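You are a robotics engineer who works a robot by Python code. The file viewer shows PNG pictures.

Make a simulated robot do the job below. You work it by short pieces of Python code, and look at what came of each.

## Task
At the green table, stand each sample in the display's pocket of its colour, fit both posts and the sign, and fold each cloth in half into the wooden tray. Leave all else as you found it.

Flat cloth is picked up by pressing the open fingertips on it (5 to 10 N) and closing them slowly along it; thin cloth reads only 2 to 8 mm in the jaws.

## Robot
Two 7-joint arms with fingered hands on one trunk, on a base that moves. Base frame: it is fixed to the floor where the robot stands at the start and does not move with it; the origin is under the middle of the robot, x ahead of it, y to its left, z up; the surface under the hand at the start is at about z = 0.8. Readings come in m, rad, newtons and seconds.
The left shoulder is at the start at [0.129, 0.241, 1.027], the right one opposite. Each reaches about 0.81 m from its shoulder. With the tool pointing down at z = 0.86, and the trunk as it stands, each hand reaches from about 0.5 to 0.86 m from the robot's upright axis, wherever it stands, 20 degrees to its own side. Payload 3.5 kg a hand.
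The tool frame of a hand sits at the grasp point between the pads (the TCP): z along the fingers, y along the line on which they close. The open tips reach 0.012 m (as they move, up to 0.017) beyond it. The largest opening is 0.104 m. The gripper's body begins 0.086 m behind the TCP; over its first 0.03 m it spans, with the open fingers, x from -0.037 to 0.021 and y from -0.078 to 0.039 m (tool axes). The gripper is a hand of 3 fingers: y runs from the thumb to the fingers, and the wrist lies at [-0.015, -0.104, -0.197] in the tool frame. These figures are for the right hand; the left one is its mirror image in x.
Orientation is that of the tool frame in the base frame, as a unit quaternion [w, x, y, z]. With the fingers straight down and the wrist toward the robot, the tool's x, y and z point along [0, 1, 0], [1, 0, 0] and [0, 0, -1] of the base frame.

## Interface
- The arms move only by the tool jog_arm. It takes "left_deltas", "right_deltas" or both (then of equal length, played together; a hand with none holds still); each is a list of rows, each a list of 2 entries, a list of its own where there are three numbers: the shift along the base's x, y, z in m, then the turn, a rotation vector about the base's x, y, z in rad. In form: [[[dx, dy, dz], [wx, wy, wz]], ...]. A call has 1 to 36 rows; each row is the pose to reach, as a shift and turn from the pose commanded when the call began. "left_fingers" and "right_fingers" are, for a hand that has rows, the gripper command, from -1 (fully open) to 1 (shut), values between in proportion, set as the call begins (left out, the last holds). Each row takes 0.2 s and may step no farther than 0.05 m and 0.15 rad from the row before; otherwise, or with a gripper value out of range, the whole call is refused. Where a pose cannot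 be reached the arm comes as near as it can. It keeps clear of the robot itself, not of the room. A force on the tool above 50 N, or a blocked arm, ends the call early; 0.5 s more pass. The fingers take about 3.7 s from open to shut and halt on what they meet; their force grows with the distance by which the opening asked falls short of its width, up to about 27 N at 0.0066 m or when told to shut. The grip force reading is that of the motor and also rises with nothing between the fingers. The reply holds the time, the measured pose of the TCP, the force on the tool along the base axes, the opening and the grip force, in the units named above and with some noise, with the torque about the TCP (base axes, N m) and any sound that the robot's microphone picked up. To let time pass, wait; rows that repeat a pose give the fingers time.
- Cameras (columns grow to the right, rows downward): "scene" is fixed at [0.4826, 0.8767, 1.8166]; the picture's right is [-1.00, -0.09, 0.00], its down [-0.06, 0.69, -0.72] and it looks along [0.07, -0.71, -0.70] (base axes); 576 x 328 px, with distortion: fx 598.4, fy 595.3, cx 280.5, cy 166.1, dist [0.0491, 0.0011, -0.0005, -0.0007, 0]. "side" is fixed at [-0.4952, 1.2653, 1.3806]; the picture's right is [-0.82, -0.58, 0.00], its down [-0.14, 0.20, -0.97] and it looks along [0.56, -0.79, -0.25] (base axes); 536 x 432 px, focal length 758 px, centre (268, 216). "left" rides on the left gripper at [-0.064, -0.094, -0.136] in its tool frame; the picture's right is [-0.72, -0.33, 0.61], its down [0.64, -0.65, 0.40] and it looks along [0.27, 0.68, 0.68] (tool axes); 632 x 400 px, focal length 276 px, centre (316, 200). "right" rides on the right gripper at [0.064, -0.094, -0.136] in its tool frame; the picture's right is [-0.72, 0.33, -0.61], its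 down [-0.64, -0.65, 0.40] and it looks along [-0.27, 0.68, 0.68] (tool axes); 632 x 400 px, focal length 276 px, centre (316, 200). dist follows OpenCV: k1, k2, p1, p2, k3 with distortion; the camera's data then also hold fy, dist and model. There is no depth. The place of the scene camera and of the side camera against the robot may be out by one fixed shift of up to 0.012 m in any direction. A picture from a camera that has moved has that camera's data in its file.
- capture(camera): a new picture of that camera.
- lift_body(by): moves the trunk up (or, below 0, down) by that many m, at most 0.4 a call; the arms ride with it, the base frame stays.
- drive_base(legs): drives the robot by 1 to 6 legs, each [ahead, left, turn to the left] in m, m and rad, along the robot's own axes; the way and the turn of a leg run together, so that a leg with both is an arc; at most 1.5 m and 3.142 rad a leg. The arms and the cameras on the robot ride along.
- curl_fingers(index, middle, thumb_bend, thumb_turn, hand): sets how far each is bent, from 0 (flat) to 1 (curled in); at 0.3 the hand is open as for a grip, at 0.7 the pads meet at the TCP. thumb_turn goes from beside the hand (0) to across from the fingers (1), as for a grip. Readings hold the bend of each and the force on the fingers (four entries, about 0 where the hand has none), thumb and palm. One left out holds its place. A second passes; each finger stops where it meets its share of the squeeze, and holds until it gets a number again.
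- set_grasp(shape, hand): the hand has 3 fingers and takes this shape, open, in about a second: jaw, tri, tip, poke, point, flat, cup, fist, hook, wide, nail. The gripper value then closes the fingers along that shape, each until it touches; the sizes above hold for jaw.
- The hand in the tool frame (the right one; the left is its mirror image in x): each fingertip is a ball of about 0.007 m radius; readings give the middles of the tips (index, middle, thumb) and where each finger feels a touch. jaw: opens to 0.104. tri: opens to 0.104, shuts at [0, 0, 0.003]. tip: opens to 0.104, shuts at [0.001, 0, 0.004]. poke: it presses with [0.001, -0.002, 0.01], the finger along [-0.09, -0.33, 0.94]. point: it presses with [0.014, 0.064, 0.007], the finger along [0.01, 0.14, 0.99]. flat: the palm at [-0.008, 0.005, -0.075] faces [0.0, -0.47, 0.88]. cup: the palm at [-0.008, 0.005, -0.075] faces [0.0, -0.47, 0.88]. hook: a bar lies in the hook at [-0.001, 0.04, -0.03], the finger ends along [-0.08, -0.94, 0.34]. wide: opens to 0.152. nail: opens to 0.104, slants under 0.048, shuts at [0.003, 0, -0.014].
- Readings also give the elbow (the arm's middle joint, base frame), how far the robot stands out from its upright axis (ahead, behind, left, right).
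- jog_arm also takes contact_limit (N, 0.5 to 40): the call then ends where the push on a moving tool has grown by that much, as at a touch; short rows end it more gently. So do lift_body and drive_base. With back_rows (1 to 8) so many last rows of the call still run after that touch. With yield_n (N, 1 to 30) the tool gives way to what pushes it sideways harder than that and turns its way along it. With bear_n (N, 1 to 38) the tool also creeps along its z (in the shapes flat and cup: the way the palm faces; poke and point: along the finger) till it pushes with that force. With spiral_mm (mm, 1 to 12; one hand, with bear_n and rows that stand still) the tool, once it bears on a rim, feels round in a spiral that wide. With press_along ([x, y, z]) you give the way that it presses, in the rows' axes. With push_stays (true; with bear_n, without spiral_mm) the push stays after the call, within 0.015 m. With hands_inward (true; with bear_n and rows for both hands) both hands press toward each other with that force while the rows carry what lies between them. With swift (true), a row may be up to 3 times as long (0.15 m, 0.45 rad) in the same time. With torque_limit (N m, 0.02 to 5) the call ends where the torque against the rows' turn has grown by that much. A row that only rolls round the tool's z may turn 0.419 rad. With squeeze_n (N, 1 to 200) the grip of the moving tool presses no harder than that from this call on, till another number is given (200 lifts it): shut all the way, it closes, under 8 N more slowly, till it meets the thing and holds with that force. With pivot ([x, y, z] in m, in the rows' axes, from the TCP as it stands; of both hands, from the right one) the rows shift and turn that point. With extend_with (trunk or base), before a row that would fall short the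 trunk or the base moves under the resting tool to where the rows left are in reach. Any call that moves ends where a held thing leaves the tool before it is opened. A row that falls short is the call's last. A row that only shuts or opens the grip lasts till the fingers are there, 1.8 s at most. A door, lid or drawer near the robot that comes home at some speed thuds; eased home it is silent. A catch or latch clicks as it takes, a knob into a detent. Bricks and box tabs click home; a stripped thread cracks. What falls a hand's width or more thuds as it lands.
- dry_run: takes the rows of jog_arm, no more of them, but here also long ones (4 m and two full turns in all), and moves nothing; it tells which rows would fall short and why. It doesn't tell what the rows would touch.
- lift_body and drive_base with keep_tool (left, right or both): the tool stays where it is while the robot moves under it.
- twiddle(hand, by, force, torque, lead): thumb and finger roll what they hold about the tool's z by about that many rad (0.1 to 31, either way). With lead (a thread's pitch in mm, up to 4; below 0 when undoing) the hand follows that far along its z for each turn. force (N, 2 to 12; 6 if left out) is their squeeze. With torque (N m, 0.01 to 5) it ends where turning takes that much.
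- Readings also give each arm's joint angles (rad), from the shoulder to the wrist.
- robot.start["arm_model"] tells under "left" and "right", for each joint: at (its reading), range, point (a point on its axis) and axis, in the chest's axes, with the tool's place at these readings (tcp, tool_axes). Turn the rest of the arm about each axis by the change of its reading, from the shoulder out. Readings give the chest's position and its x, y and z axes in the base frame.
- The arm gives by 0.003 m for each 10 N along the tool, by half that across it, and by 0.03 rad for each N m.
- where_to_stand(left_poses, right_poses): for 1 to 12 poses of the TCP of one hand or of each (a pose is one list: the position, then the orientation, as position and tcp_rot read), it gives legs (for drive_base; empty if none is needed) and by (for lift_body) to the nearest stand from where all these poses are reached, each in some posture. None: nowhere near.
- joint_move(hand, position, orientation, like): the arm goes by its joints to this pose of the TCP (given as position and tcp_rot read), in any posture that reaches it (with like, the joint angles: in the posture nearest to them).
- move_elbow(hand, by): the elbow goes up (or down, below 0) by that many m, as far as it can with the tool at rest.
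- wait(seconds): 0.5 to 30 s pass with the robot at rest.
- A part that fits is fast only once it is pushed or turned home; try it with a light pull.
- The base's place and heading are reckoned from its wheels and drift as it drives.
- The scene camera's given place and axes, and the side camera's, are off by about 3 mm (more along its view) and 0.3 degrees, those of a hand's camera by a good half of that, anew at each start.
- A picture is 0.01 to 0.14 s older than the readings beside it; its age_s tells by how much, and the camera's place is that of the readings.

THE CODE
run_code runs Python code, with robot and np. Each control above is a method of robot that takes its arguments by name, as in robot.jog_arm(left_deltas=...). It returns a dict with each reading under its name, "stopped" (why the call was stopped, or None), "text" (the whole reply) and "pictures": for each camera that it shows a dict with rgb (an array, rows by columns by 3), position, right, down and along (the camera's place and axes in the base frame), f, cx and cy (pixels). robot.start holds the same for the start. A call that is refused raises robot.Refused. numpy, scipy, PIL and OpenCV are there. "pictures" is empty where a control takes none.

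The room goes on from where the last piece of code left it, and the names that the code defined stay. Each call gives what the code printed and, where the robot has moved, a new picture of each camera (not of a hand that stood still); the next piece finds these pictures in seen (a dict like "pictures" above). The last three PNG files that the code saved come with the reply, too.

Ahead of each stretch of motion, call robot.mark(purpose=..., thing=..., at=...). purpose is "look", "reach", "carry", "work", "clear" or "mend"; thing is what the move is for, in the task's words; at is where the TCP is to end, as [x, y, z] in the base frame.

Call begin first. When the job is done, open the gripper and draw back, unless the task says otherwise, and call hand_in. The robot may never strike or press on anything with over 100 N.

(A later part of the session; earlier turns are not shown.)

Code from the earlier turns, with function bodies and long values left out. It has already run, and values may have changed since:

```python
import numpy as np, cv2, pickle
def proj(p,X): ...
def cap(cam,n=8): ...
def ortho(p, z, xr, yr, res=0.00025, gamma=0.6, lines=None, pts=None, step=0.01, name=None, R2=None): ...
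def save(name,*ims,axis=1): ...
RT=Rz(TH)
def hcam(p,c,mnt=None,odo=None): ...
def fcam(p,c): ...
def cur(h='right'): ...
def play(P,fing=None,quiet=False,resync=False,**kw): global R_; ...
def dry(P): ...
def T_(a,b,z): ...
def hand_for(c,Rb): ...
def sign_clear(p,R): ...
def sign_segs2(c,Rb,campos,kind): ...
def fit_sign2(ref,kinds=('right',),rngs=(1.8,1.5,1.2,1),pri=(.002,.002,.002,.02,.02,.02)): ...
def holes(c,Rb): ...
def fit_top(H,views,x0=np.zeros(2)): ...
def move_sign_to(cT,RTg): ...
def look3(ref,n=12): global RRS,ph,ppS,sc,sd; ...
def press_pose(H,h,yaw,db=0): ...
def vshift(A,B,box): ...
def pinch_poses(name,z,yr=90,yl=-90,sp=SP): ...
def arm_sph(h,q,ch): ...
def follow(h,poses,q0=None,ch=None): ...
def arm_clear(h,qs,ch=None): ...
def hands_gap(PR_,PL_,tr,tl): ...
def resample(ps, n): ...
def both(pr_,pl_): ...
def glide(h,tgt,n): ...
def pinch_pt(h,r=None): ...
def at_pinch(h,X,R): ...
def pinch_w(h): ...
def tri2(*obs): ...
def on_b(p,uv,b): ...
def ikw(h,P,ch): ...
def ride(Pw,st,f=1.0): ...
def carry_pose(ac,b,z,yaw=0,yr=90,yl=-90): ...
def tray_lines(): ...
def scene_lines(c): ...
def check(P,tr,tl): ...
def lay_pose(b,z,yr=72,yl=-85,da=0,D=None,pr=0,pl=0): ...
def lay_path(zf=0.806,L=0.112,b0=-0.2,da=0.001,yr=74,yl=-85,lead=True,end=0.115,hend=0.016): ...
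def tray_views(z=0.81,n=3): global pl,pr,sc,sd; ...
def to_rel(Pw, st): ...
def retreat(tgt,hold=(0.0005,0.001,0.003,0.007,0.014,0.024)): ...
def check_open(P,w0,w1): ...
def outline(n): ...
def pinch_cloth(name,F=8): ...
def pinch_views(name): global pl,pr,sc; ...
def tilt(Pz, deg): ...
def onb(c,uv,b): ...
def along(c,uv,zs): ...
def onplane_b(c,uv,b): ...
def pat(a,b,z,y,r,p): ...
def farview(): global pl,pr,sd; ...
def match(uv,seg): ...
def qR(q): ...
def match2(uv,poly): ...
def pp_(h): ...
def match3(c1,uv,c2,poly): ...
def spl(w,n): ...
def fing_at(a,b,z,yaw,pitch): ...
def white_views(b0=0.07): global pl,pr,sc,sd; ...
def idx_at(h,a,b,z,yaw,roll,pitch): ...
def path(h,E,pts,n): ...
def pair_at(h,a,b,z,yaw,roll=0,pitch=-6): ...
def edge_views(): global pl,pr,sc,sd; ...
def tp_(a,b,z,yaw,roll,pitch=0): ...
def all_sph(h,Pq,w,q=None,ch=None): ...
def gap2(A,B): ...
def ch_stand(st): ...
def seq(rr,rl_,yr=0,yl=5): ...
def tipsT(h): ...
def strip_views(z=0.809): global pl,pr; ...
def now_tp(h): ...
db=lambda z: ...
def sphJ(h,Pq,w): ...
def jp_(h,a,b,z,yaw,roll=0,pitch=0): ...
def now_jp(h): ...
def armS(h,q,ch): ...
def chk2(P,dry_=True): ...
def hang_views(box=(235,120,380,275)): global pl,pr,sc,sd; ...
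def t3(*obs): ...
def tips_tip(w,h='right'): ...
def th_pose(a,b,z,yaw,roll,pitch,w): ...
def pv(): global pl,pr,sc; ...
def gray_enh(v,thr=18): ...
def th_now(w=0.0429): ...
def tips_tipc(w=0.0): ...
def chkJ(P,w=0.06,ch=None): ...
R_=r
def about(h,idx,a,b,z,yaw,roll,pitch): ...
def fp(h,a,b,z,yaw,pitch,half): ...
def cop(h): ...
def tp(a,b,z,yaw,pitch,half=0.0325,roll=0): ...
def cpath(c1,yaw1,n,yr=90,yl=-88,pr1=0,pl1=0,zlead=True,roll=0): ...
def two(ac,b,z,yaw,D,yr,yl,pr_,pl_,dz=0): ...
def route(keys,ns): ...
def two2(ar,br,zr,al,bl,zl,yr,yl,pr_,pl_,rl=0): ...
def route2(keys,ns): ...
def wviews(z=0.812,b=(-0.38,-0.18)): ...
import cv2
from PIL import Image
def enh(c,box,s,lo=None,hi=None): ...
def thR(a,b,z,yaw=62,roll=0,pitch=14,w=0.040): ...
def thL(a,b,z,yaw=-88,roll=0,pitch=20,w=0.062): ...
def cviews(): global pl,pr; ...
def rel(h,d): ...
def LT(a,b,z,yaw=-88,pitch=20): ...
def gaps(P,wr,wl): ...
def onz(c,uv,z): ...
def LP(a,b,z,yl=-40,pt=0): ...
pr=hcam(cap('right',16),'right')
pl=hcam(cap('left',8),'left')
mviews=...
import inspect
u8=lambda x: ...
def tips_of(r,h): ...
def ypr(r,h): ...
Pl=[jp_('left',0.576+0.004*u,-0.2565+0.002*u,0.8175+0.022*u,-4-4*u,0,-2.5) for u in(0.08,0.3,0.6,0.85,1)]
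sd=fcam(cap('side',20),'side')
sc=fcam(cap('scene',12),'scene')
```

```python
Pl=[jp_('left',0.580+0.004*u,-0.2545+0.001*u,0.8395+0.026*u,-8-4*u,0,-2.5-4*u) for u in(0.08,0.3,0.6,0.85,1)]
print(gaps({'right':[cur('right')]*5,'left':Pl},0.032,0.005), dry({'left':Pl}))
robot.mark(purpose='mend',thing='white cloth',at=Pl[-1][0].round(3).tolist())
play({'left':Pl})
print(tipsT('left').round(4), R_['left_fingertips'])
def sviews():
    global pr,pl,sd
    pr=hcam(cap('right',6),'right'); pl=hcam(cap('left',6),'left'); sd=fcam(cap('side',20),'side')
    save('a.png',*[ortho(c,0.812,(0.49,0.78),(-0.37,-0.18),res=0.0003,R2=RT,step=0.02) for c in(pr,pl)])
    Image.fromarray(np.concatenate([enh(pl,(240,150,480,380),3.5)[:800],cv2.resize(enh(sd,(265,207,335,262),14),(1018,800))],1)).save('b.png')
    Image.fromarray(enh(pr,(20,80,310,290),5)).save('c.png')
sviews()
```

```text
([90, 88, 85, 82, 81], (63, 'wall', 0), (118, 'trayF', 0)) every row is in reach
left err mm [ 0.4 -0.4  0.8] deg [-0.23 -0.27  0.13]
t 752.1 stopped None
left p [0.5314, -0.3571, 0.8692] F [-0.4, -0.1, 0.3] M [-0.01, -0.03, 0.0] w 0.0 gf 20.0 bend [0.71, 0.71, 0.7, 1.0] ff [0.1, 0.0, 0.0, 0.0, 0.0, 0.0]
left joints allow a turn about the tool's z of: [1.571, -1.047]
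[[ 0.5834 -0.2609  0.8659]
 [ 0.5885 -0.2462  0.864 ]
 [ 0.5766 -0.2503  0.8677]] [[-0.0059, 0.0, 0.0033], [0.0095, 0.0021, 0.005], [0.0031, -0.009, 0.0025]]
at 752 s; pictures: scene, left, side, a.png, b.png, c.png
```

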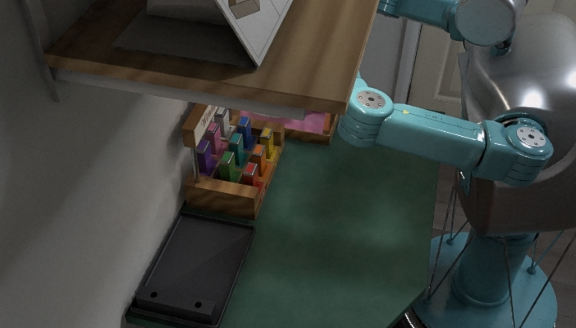

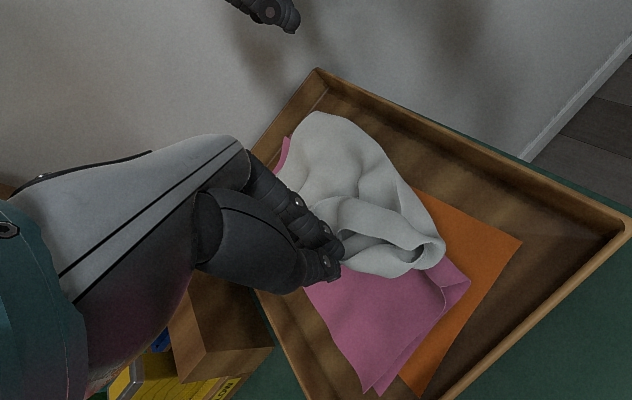

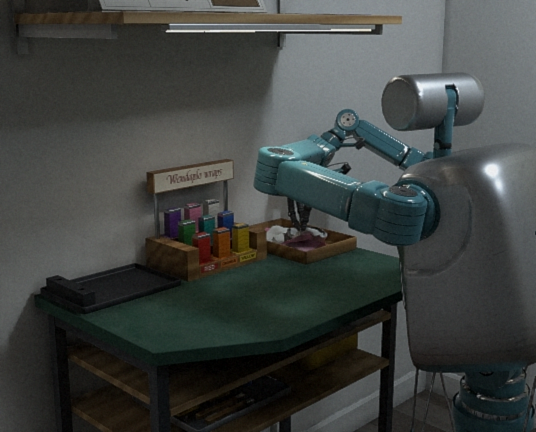

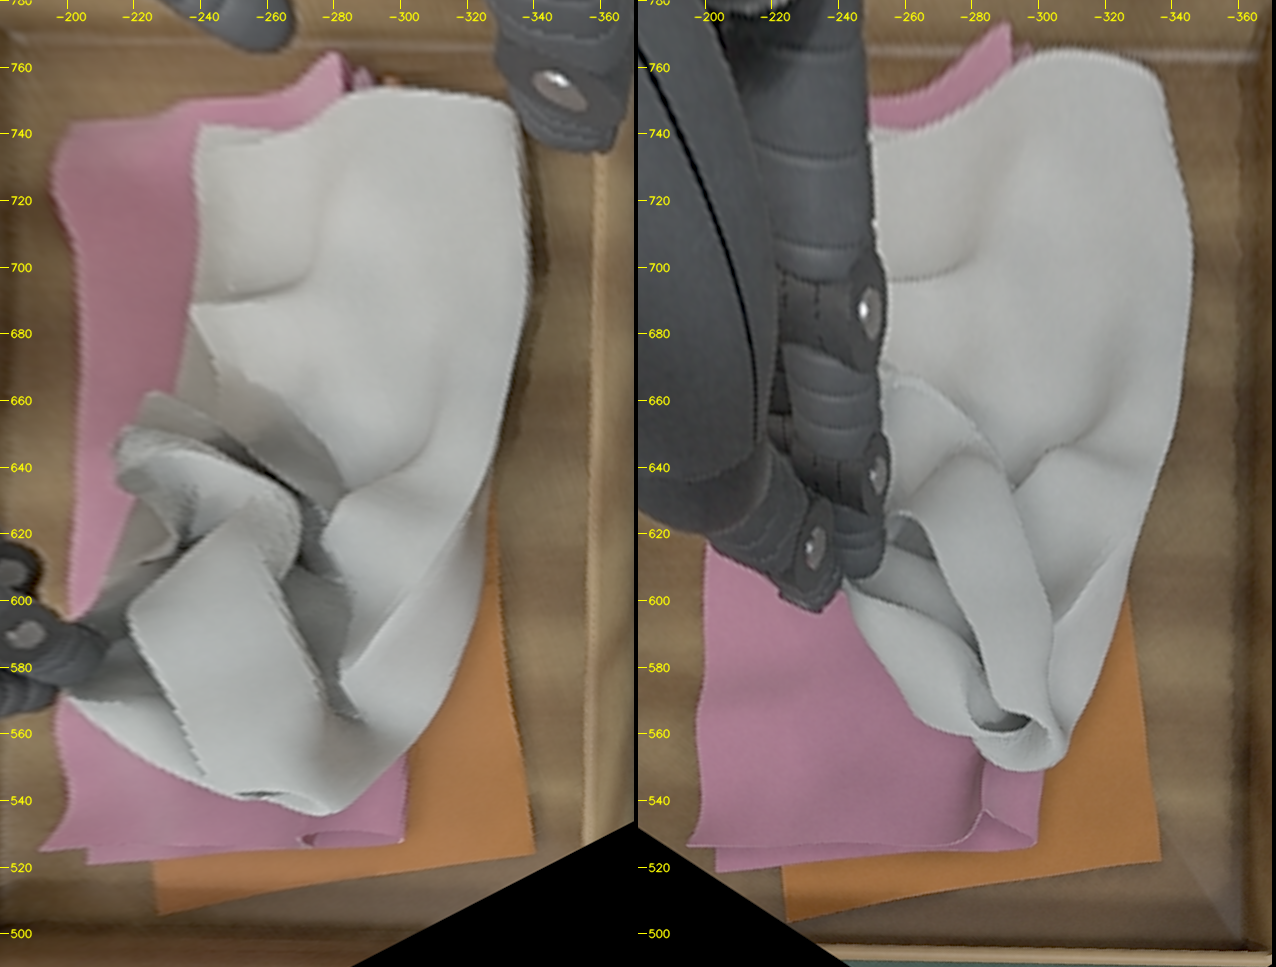

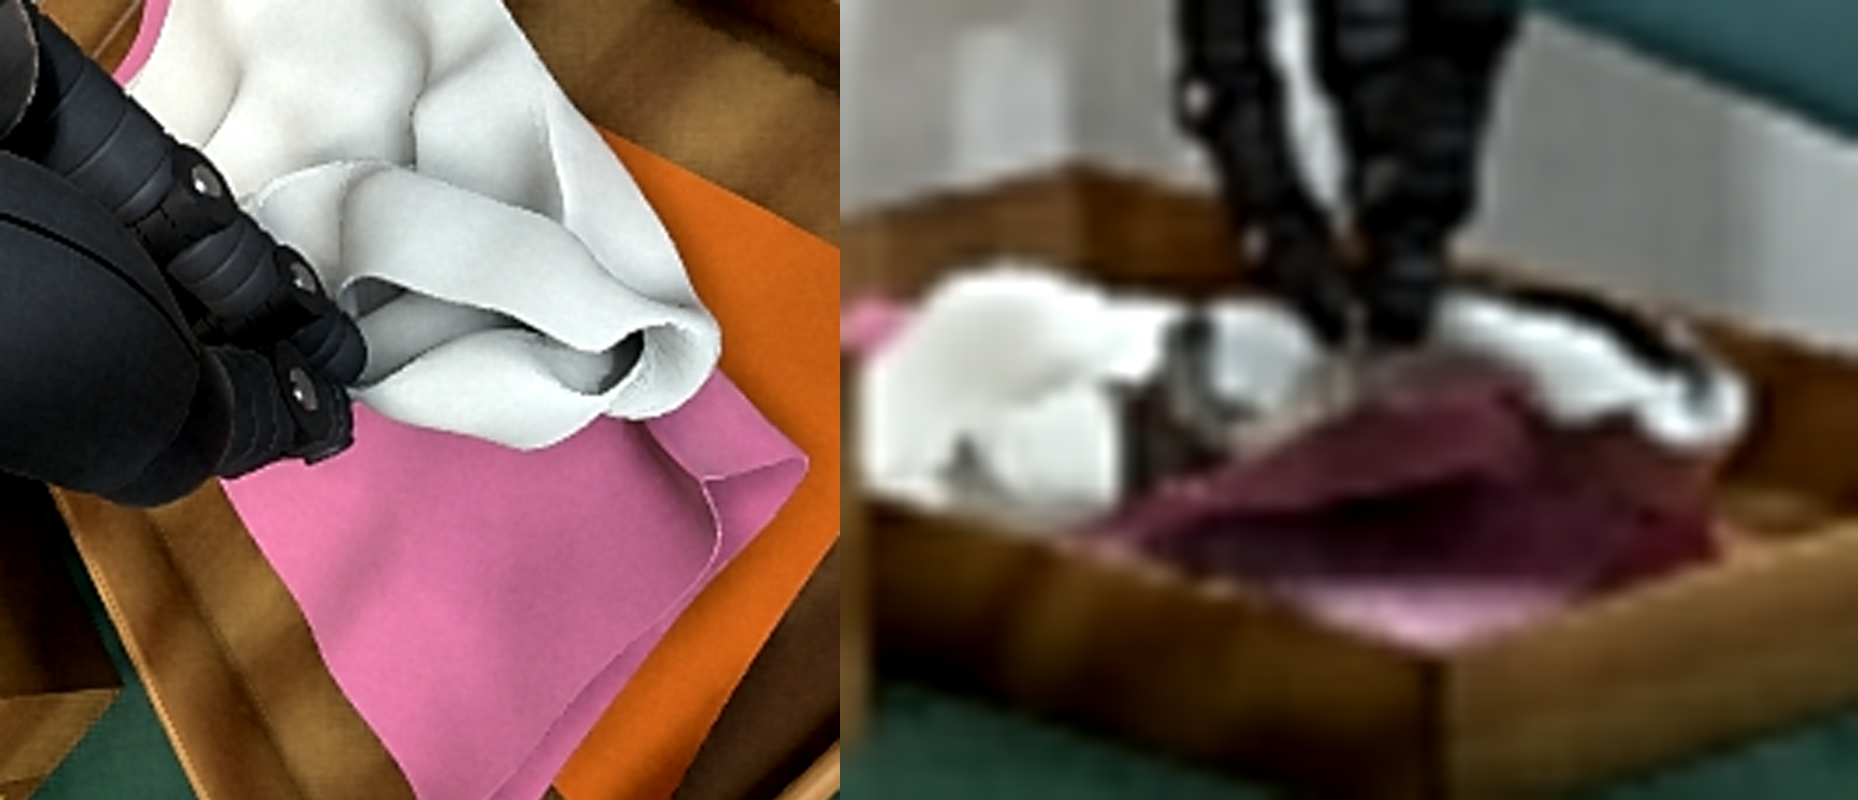

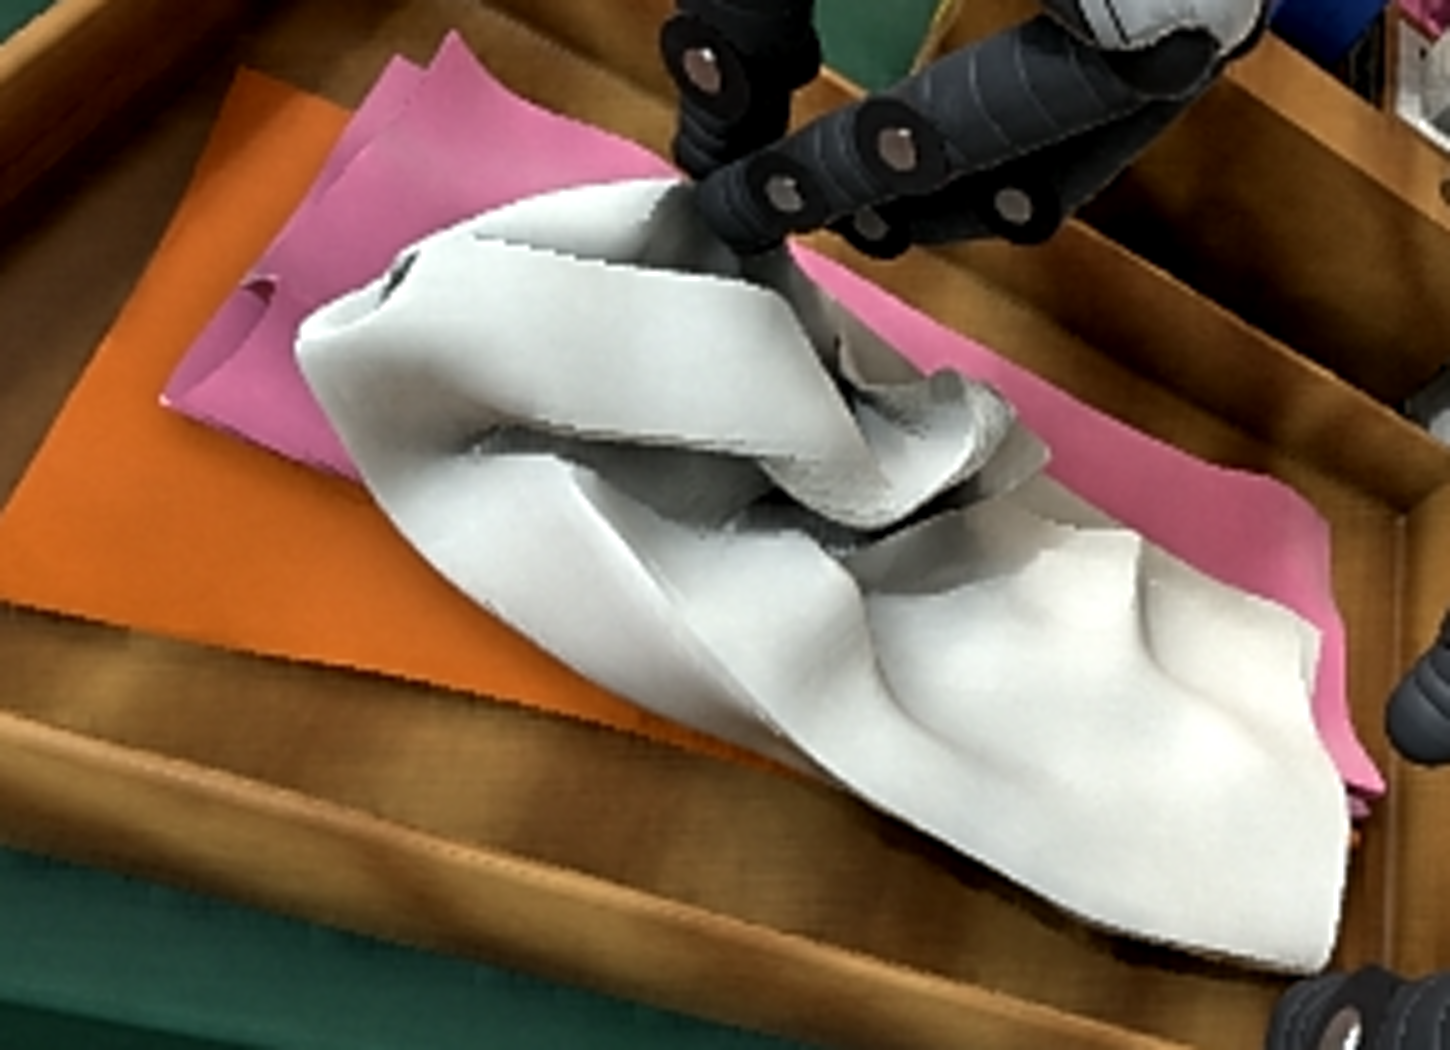

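```python
pl=hcam(cap('left',24),'left'); sd=fcam(cap('side',60),'side')
Image.fromarray(enh(pl,(325,205,455,295),11)).save('a.png')
im=np.array(sd['rgb'])[220:256,275:332]
im=(np.clip(im/np.percentile(im,99),0,1)**0.55*255)
Image.fromarray(u8(cv2.resize(im,None,fx=24,fy=24,interpolation=cv2.INTER_LANCZOS4))).save('b.png')
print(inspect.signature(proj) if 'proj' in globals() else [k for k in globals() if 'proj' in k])
for X in [(0.580,-0.252,0.860),(0.60,-0.245,0.835),(0.62,-0.245,0.83),(0.66,-0.24,0.811),(0.555,-0.27,0.84),(0.55,-0.30,0.83),(0.58,-0.25,0.811),(0.58,-0.25,0.825)]:
    try: print(X,((np.array(proj(sd,T_(*X))).ravel()-[275,220]+0.5)*24).round(), ((np.array(proj(pl,T_(*X))).ravel()-[325,205]+0.5)*11).round())
    except Exception as e: print(e); break
```

```text
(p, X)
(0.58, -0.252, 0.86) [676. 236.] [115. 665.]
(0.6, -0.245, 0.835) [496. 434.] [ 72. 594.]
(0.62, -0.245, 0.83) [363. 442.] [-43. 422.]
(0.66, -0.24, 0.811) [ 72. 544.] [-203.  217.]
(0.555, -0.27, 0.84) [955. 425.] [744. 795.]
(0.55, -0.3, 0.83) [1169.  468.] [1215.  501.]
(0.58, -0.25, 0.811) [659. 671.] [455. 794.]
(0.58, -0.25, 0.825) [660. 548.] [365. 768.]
at 752 s; pictures: a.png, b.png
```

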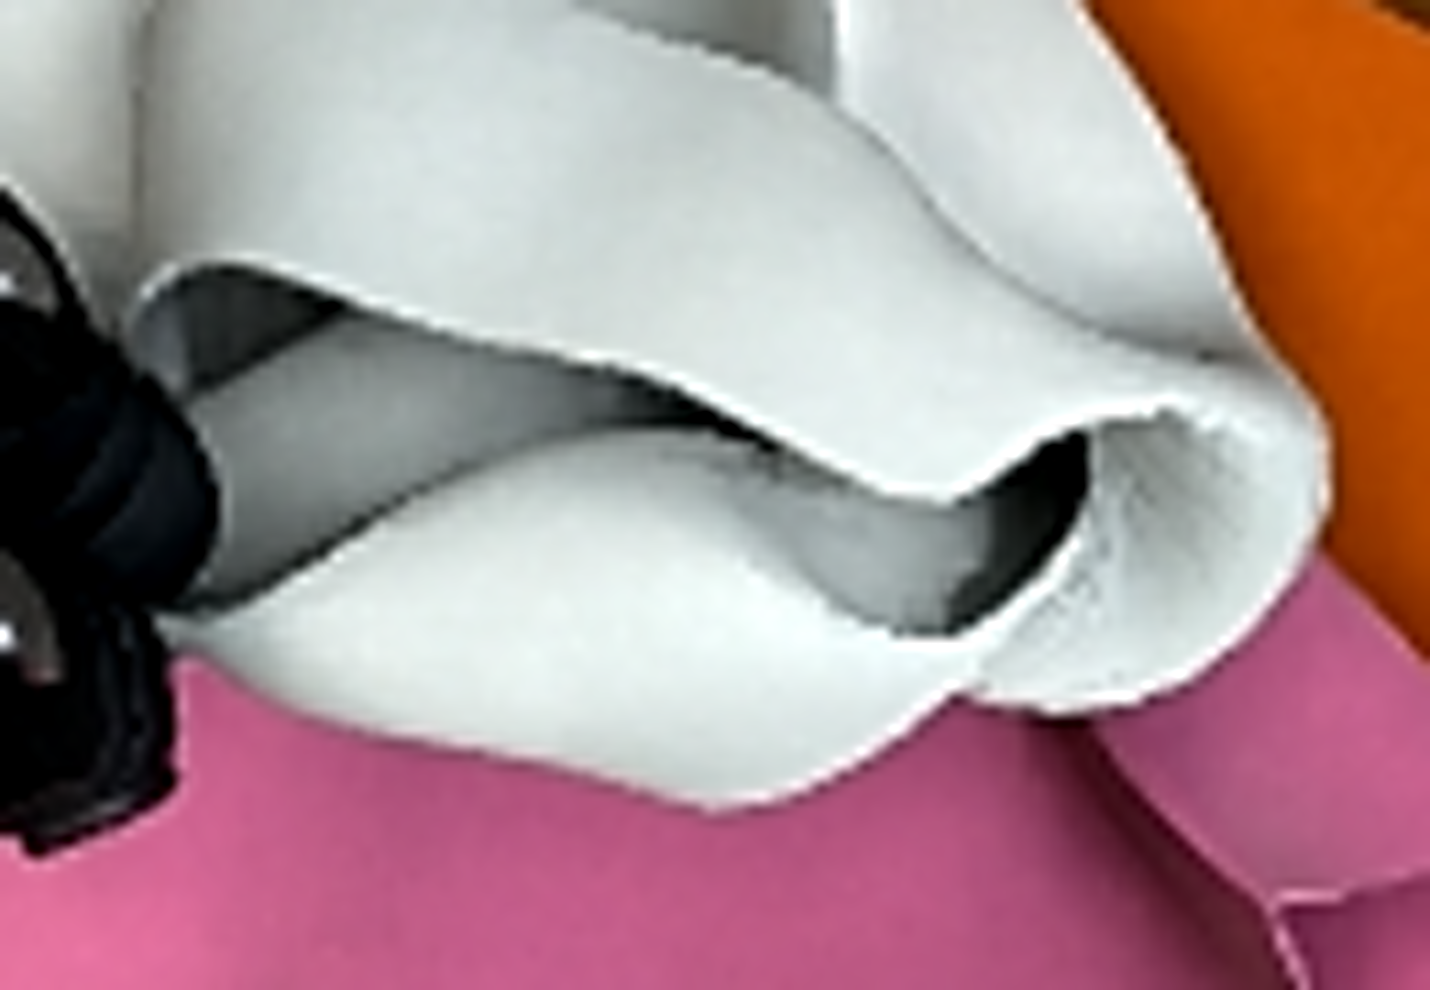

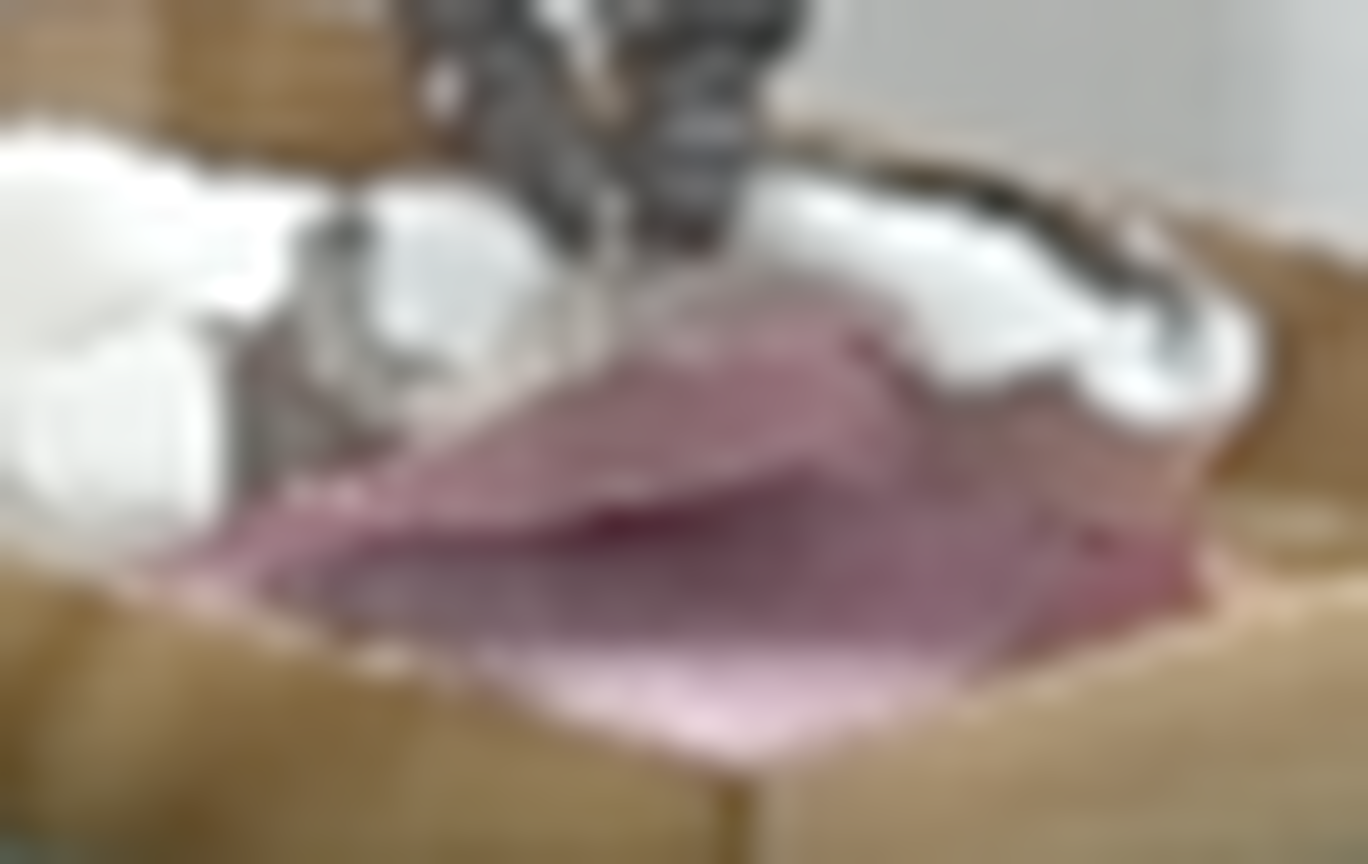

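```python
Pl=[jp_('left',0.584-0.034*u,-0.2535+0.016*u,0.8655-0.016*u*u,-12-10*u,0,-6.5-2*u) for u in(0.06,0.2,0.4,0.6,0.8,0.94,1)]
P={'right':[cur('right')]*len(Pl),'left':Pl}
if chkJ(P,0.005):
    robot.mark(purpose='mend',thing='white cloth',at=Pl[-1][0].round(3).tolist())
    play({'left':Pl})
    print(tipsT('left').round(4), R_['left_fingertips'])
    sviews()
```

```text
gap 85 ik 0.0 0.0001 [ 1.6   0.75 -0.78  1.33  1.66 -1.43 -0.58] [ 2.02  0.12 -1.62  1.61  1.29 -1.26  1.02] (63, 'wall', 0) (130, 'blockR', 6)
((63.6, 'wall', 'middle0'), 0) ((36.7, 'trayF', 'thumb2'), 6)
every row is in reach
left err mm [ 0.2 -0.6  0.6] deg [-0.35  0.2   0.01]
t 753.9 stopped None
left p [0.5003, -0.3357, 0.853] F [0.3, 0.1, 1.0] M [0.0, 0.11, -0.02] w 0.0 gf 19.6 bend [0.71, 0.71, 0.7, 1.0] ff [0.1, 0.0, 0.1, 0.0, 0.1, 0.1]
left joints allow a turn about the tool's z of: [1.745, -1.396]
[[ 0.5472 -0.244   0.85  ]
 [ 0.5554 -0.2312  0.8477]
 [ 0.5445 -0.2348  0.8516]] [[-0.0055, -0.001, 0.0032], [0.0095, 0.0021, 0.005], [0.002, -0.0072, 0.0025]]
at 754 s; pictures: scene, left, side, a.png, b.png, c.png
```

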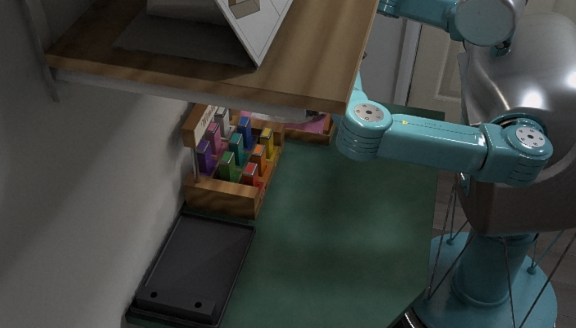

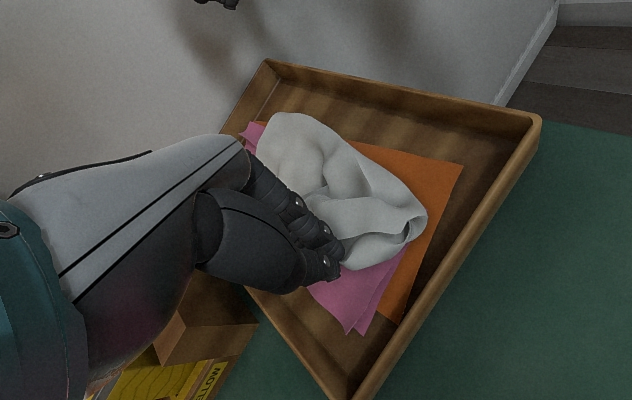

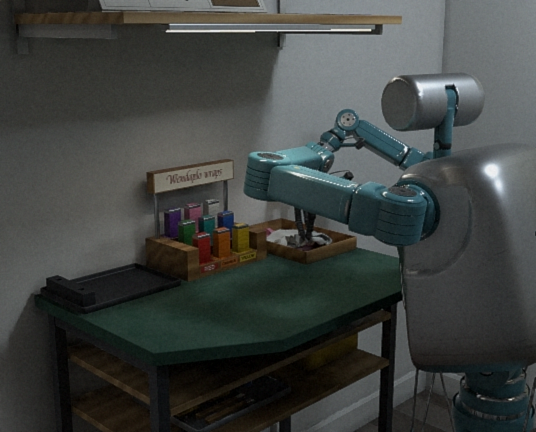

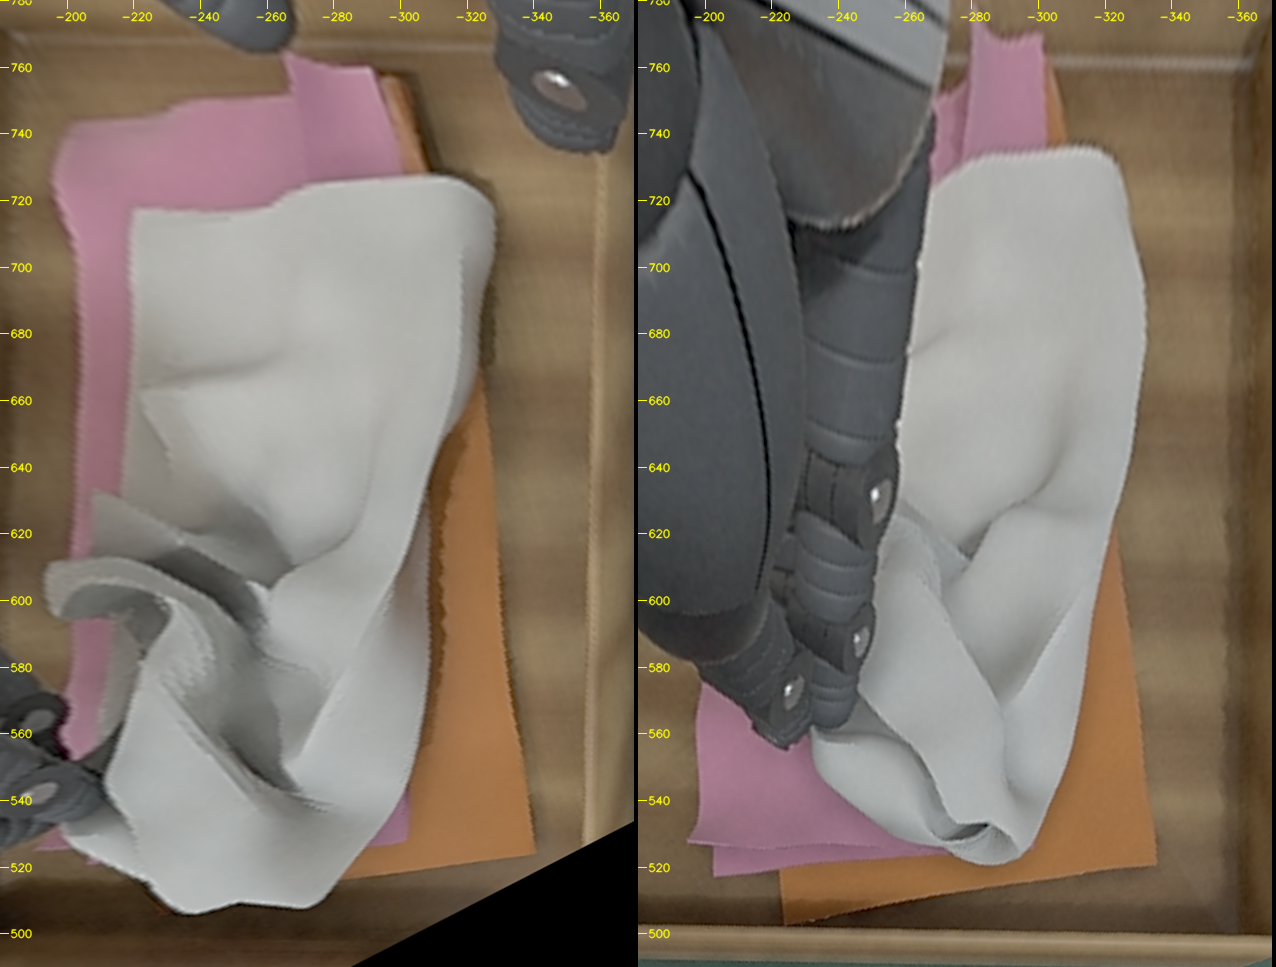

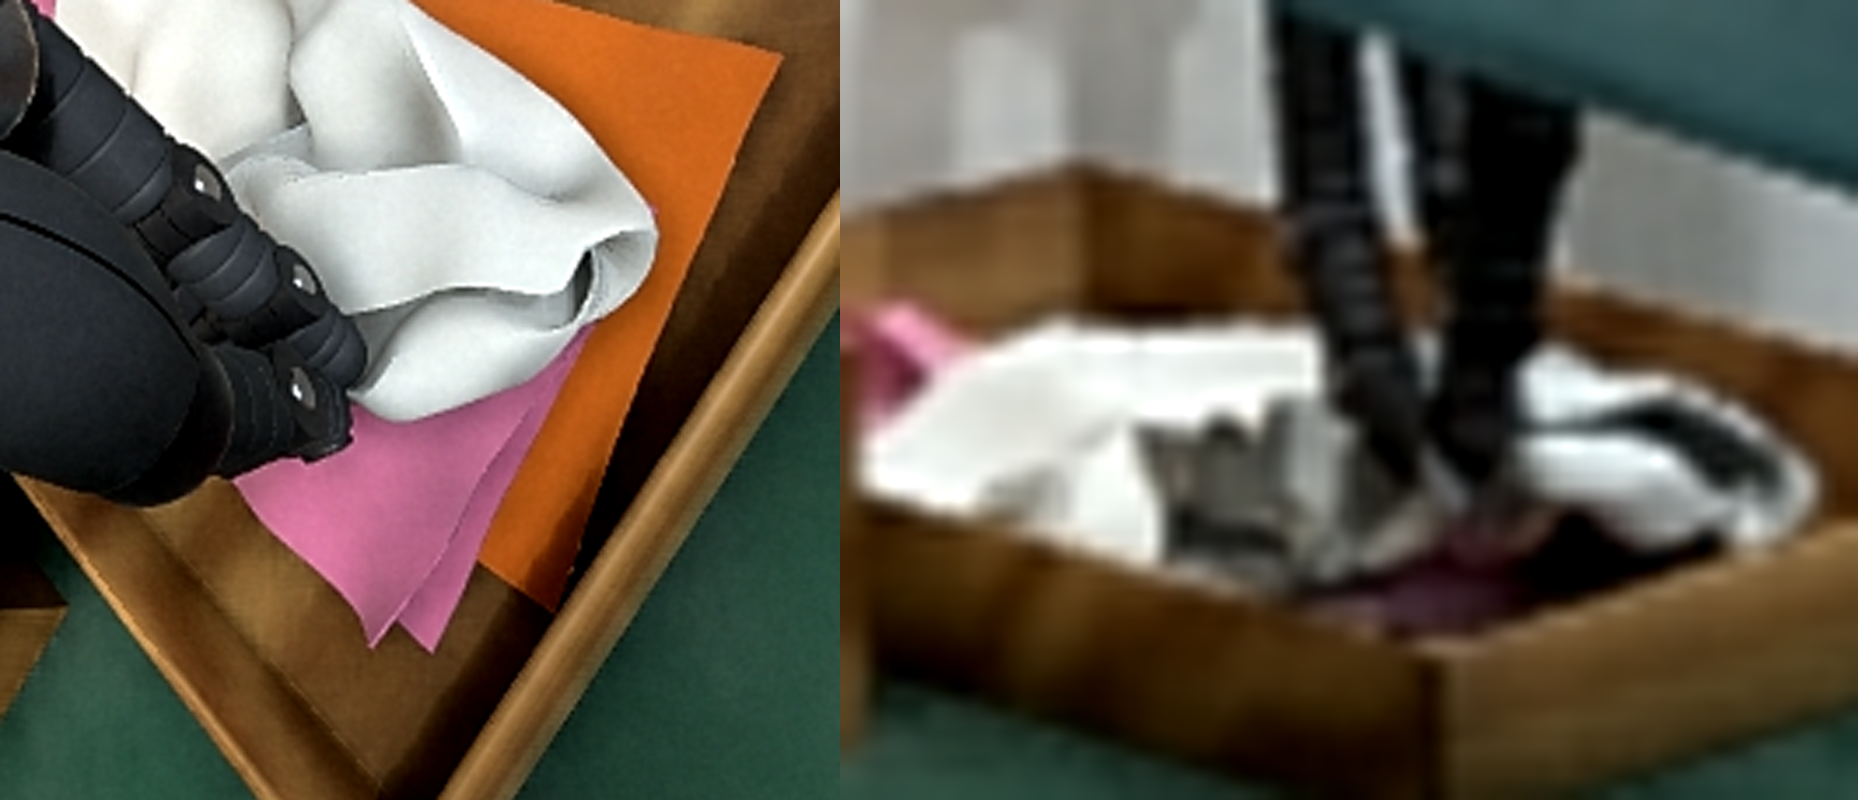

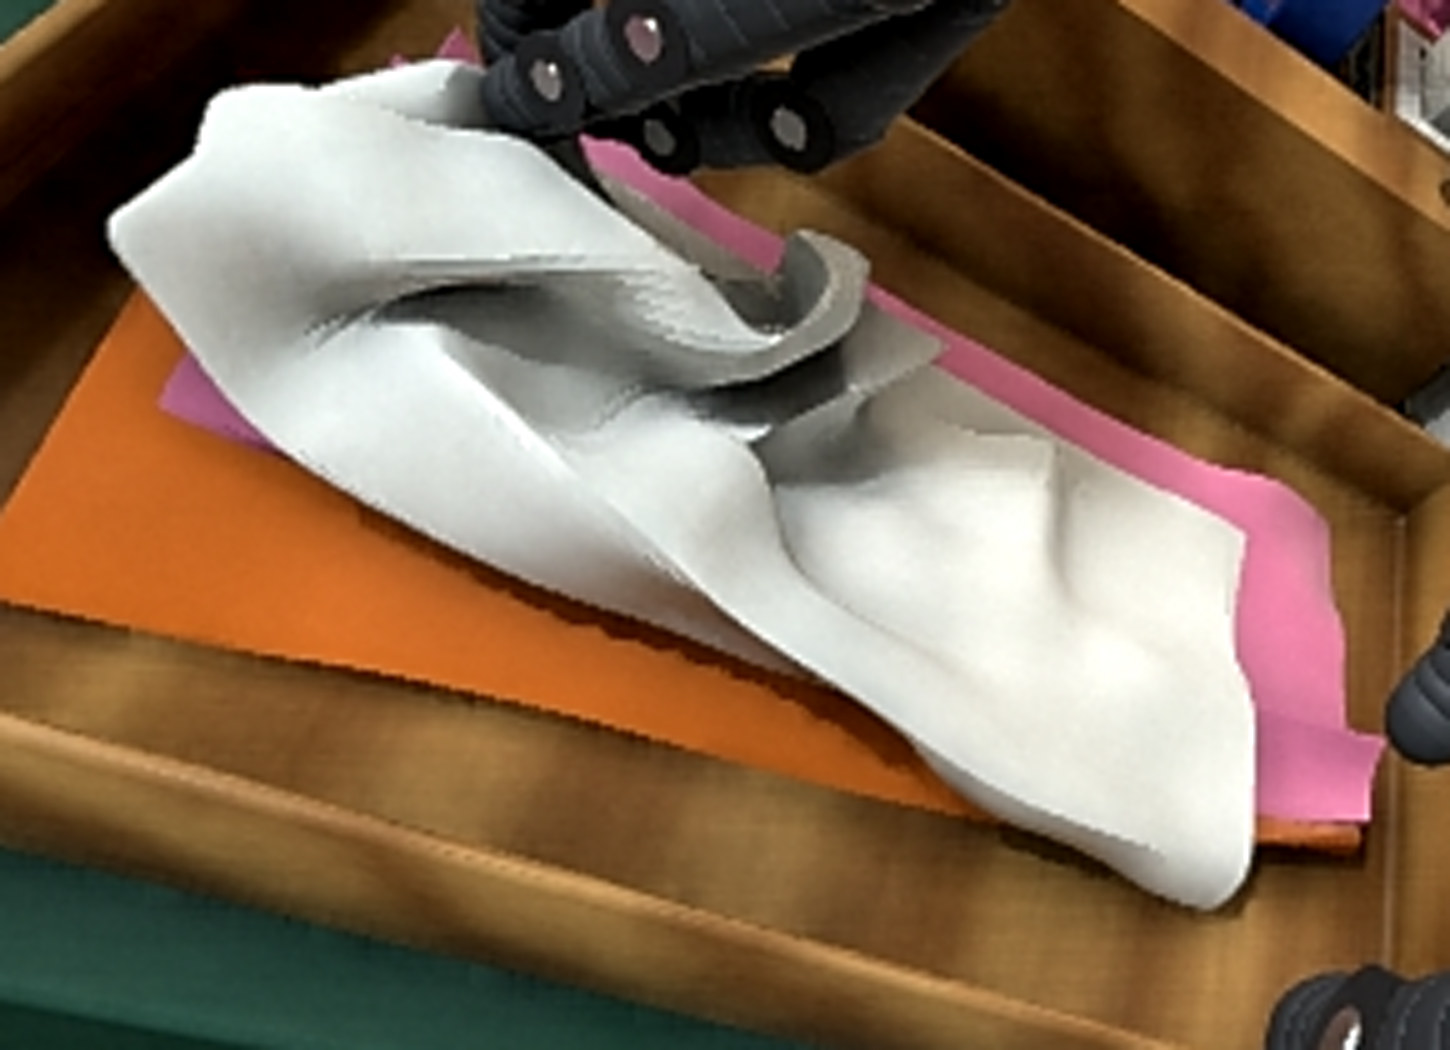

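```python
pr=hcam(cap('right',24),'right'); sd=fcam(cap('side',60),'side'); sc=fcam(cap('scene',40),'scene')
Image.fromarray(enh(pr,(130,100,250,200),12)).save('a.png')
im=np.array(sd['rgb'])[222:258,272:332]
im=(np.clip(im/np.percentile(im,99),0,1)**0.55*255)
Image.fromarray(u8(cv2.resize(im,None,fx=24,fy=24,interpolation=cv2.INTER_LANCZOS4))).save('b.png')
Image.fromarray(enh(sc,(250,100,345,145),15)).save('c.png')
for X in [(0.549,-0.236,0.843),(0.60,-0.22,0.811),(0.625,-0.22,0.811),(0.625,-0.22,0.83),(0.665,-0.22,0.811),(0.717,-0.22,0.811)]:
    print(X,((np.array(proj(sd,T_(*X))).ravel()-[272,222]+0.5)*24).round(), ((np.array(proj(pr,T_(*X))).ravel()-[130,100]+0.5)*12).round(), ((np.array(proj(sc,T_(*X))).ravel()-[250,100]+0.5)*15).round())
```

```text
(0.549, -0.236, 0.843) [859. 423.] [-31.  26.] [968. 216.]
(0.6, -0.22, 0.811) [410. 642.] [573. 502.] [655. 366.]
(0.625, -0.22, 0.811) [245. 596.] [841. 635.] [516. 343.]
(0.625, -0.22, 0.83) [245. 430.] [926. 512.] [517. 259.]
(0.665, -0.22, 0.811) [-14. 523.] [1227.  827.] [296. 305.]
(0.717, -0.22, 0.811) [-339.  432.] [1662. 1044.] [ 12. 256.]
at 754 s; pictures: a.png, b.png, c.png
```

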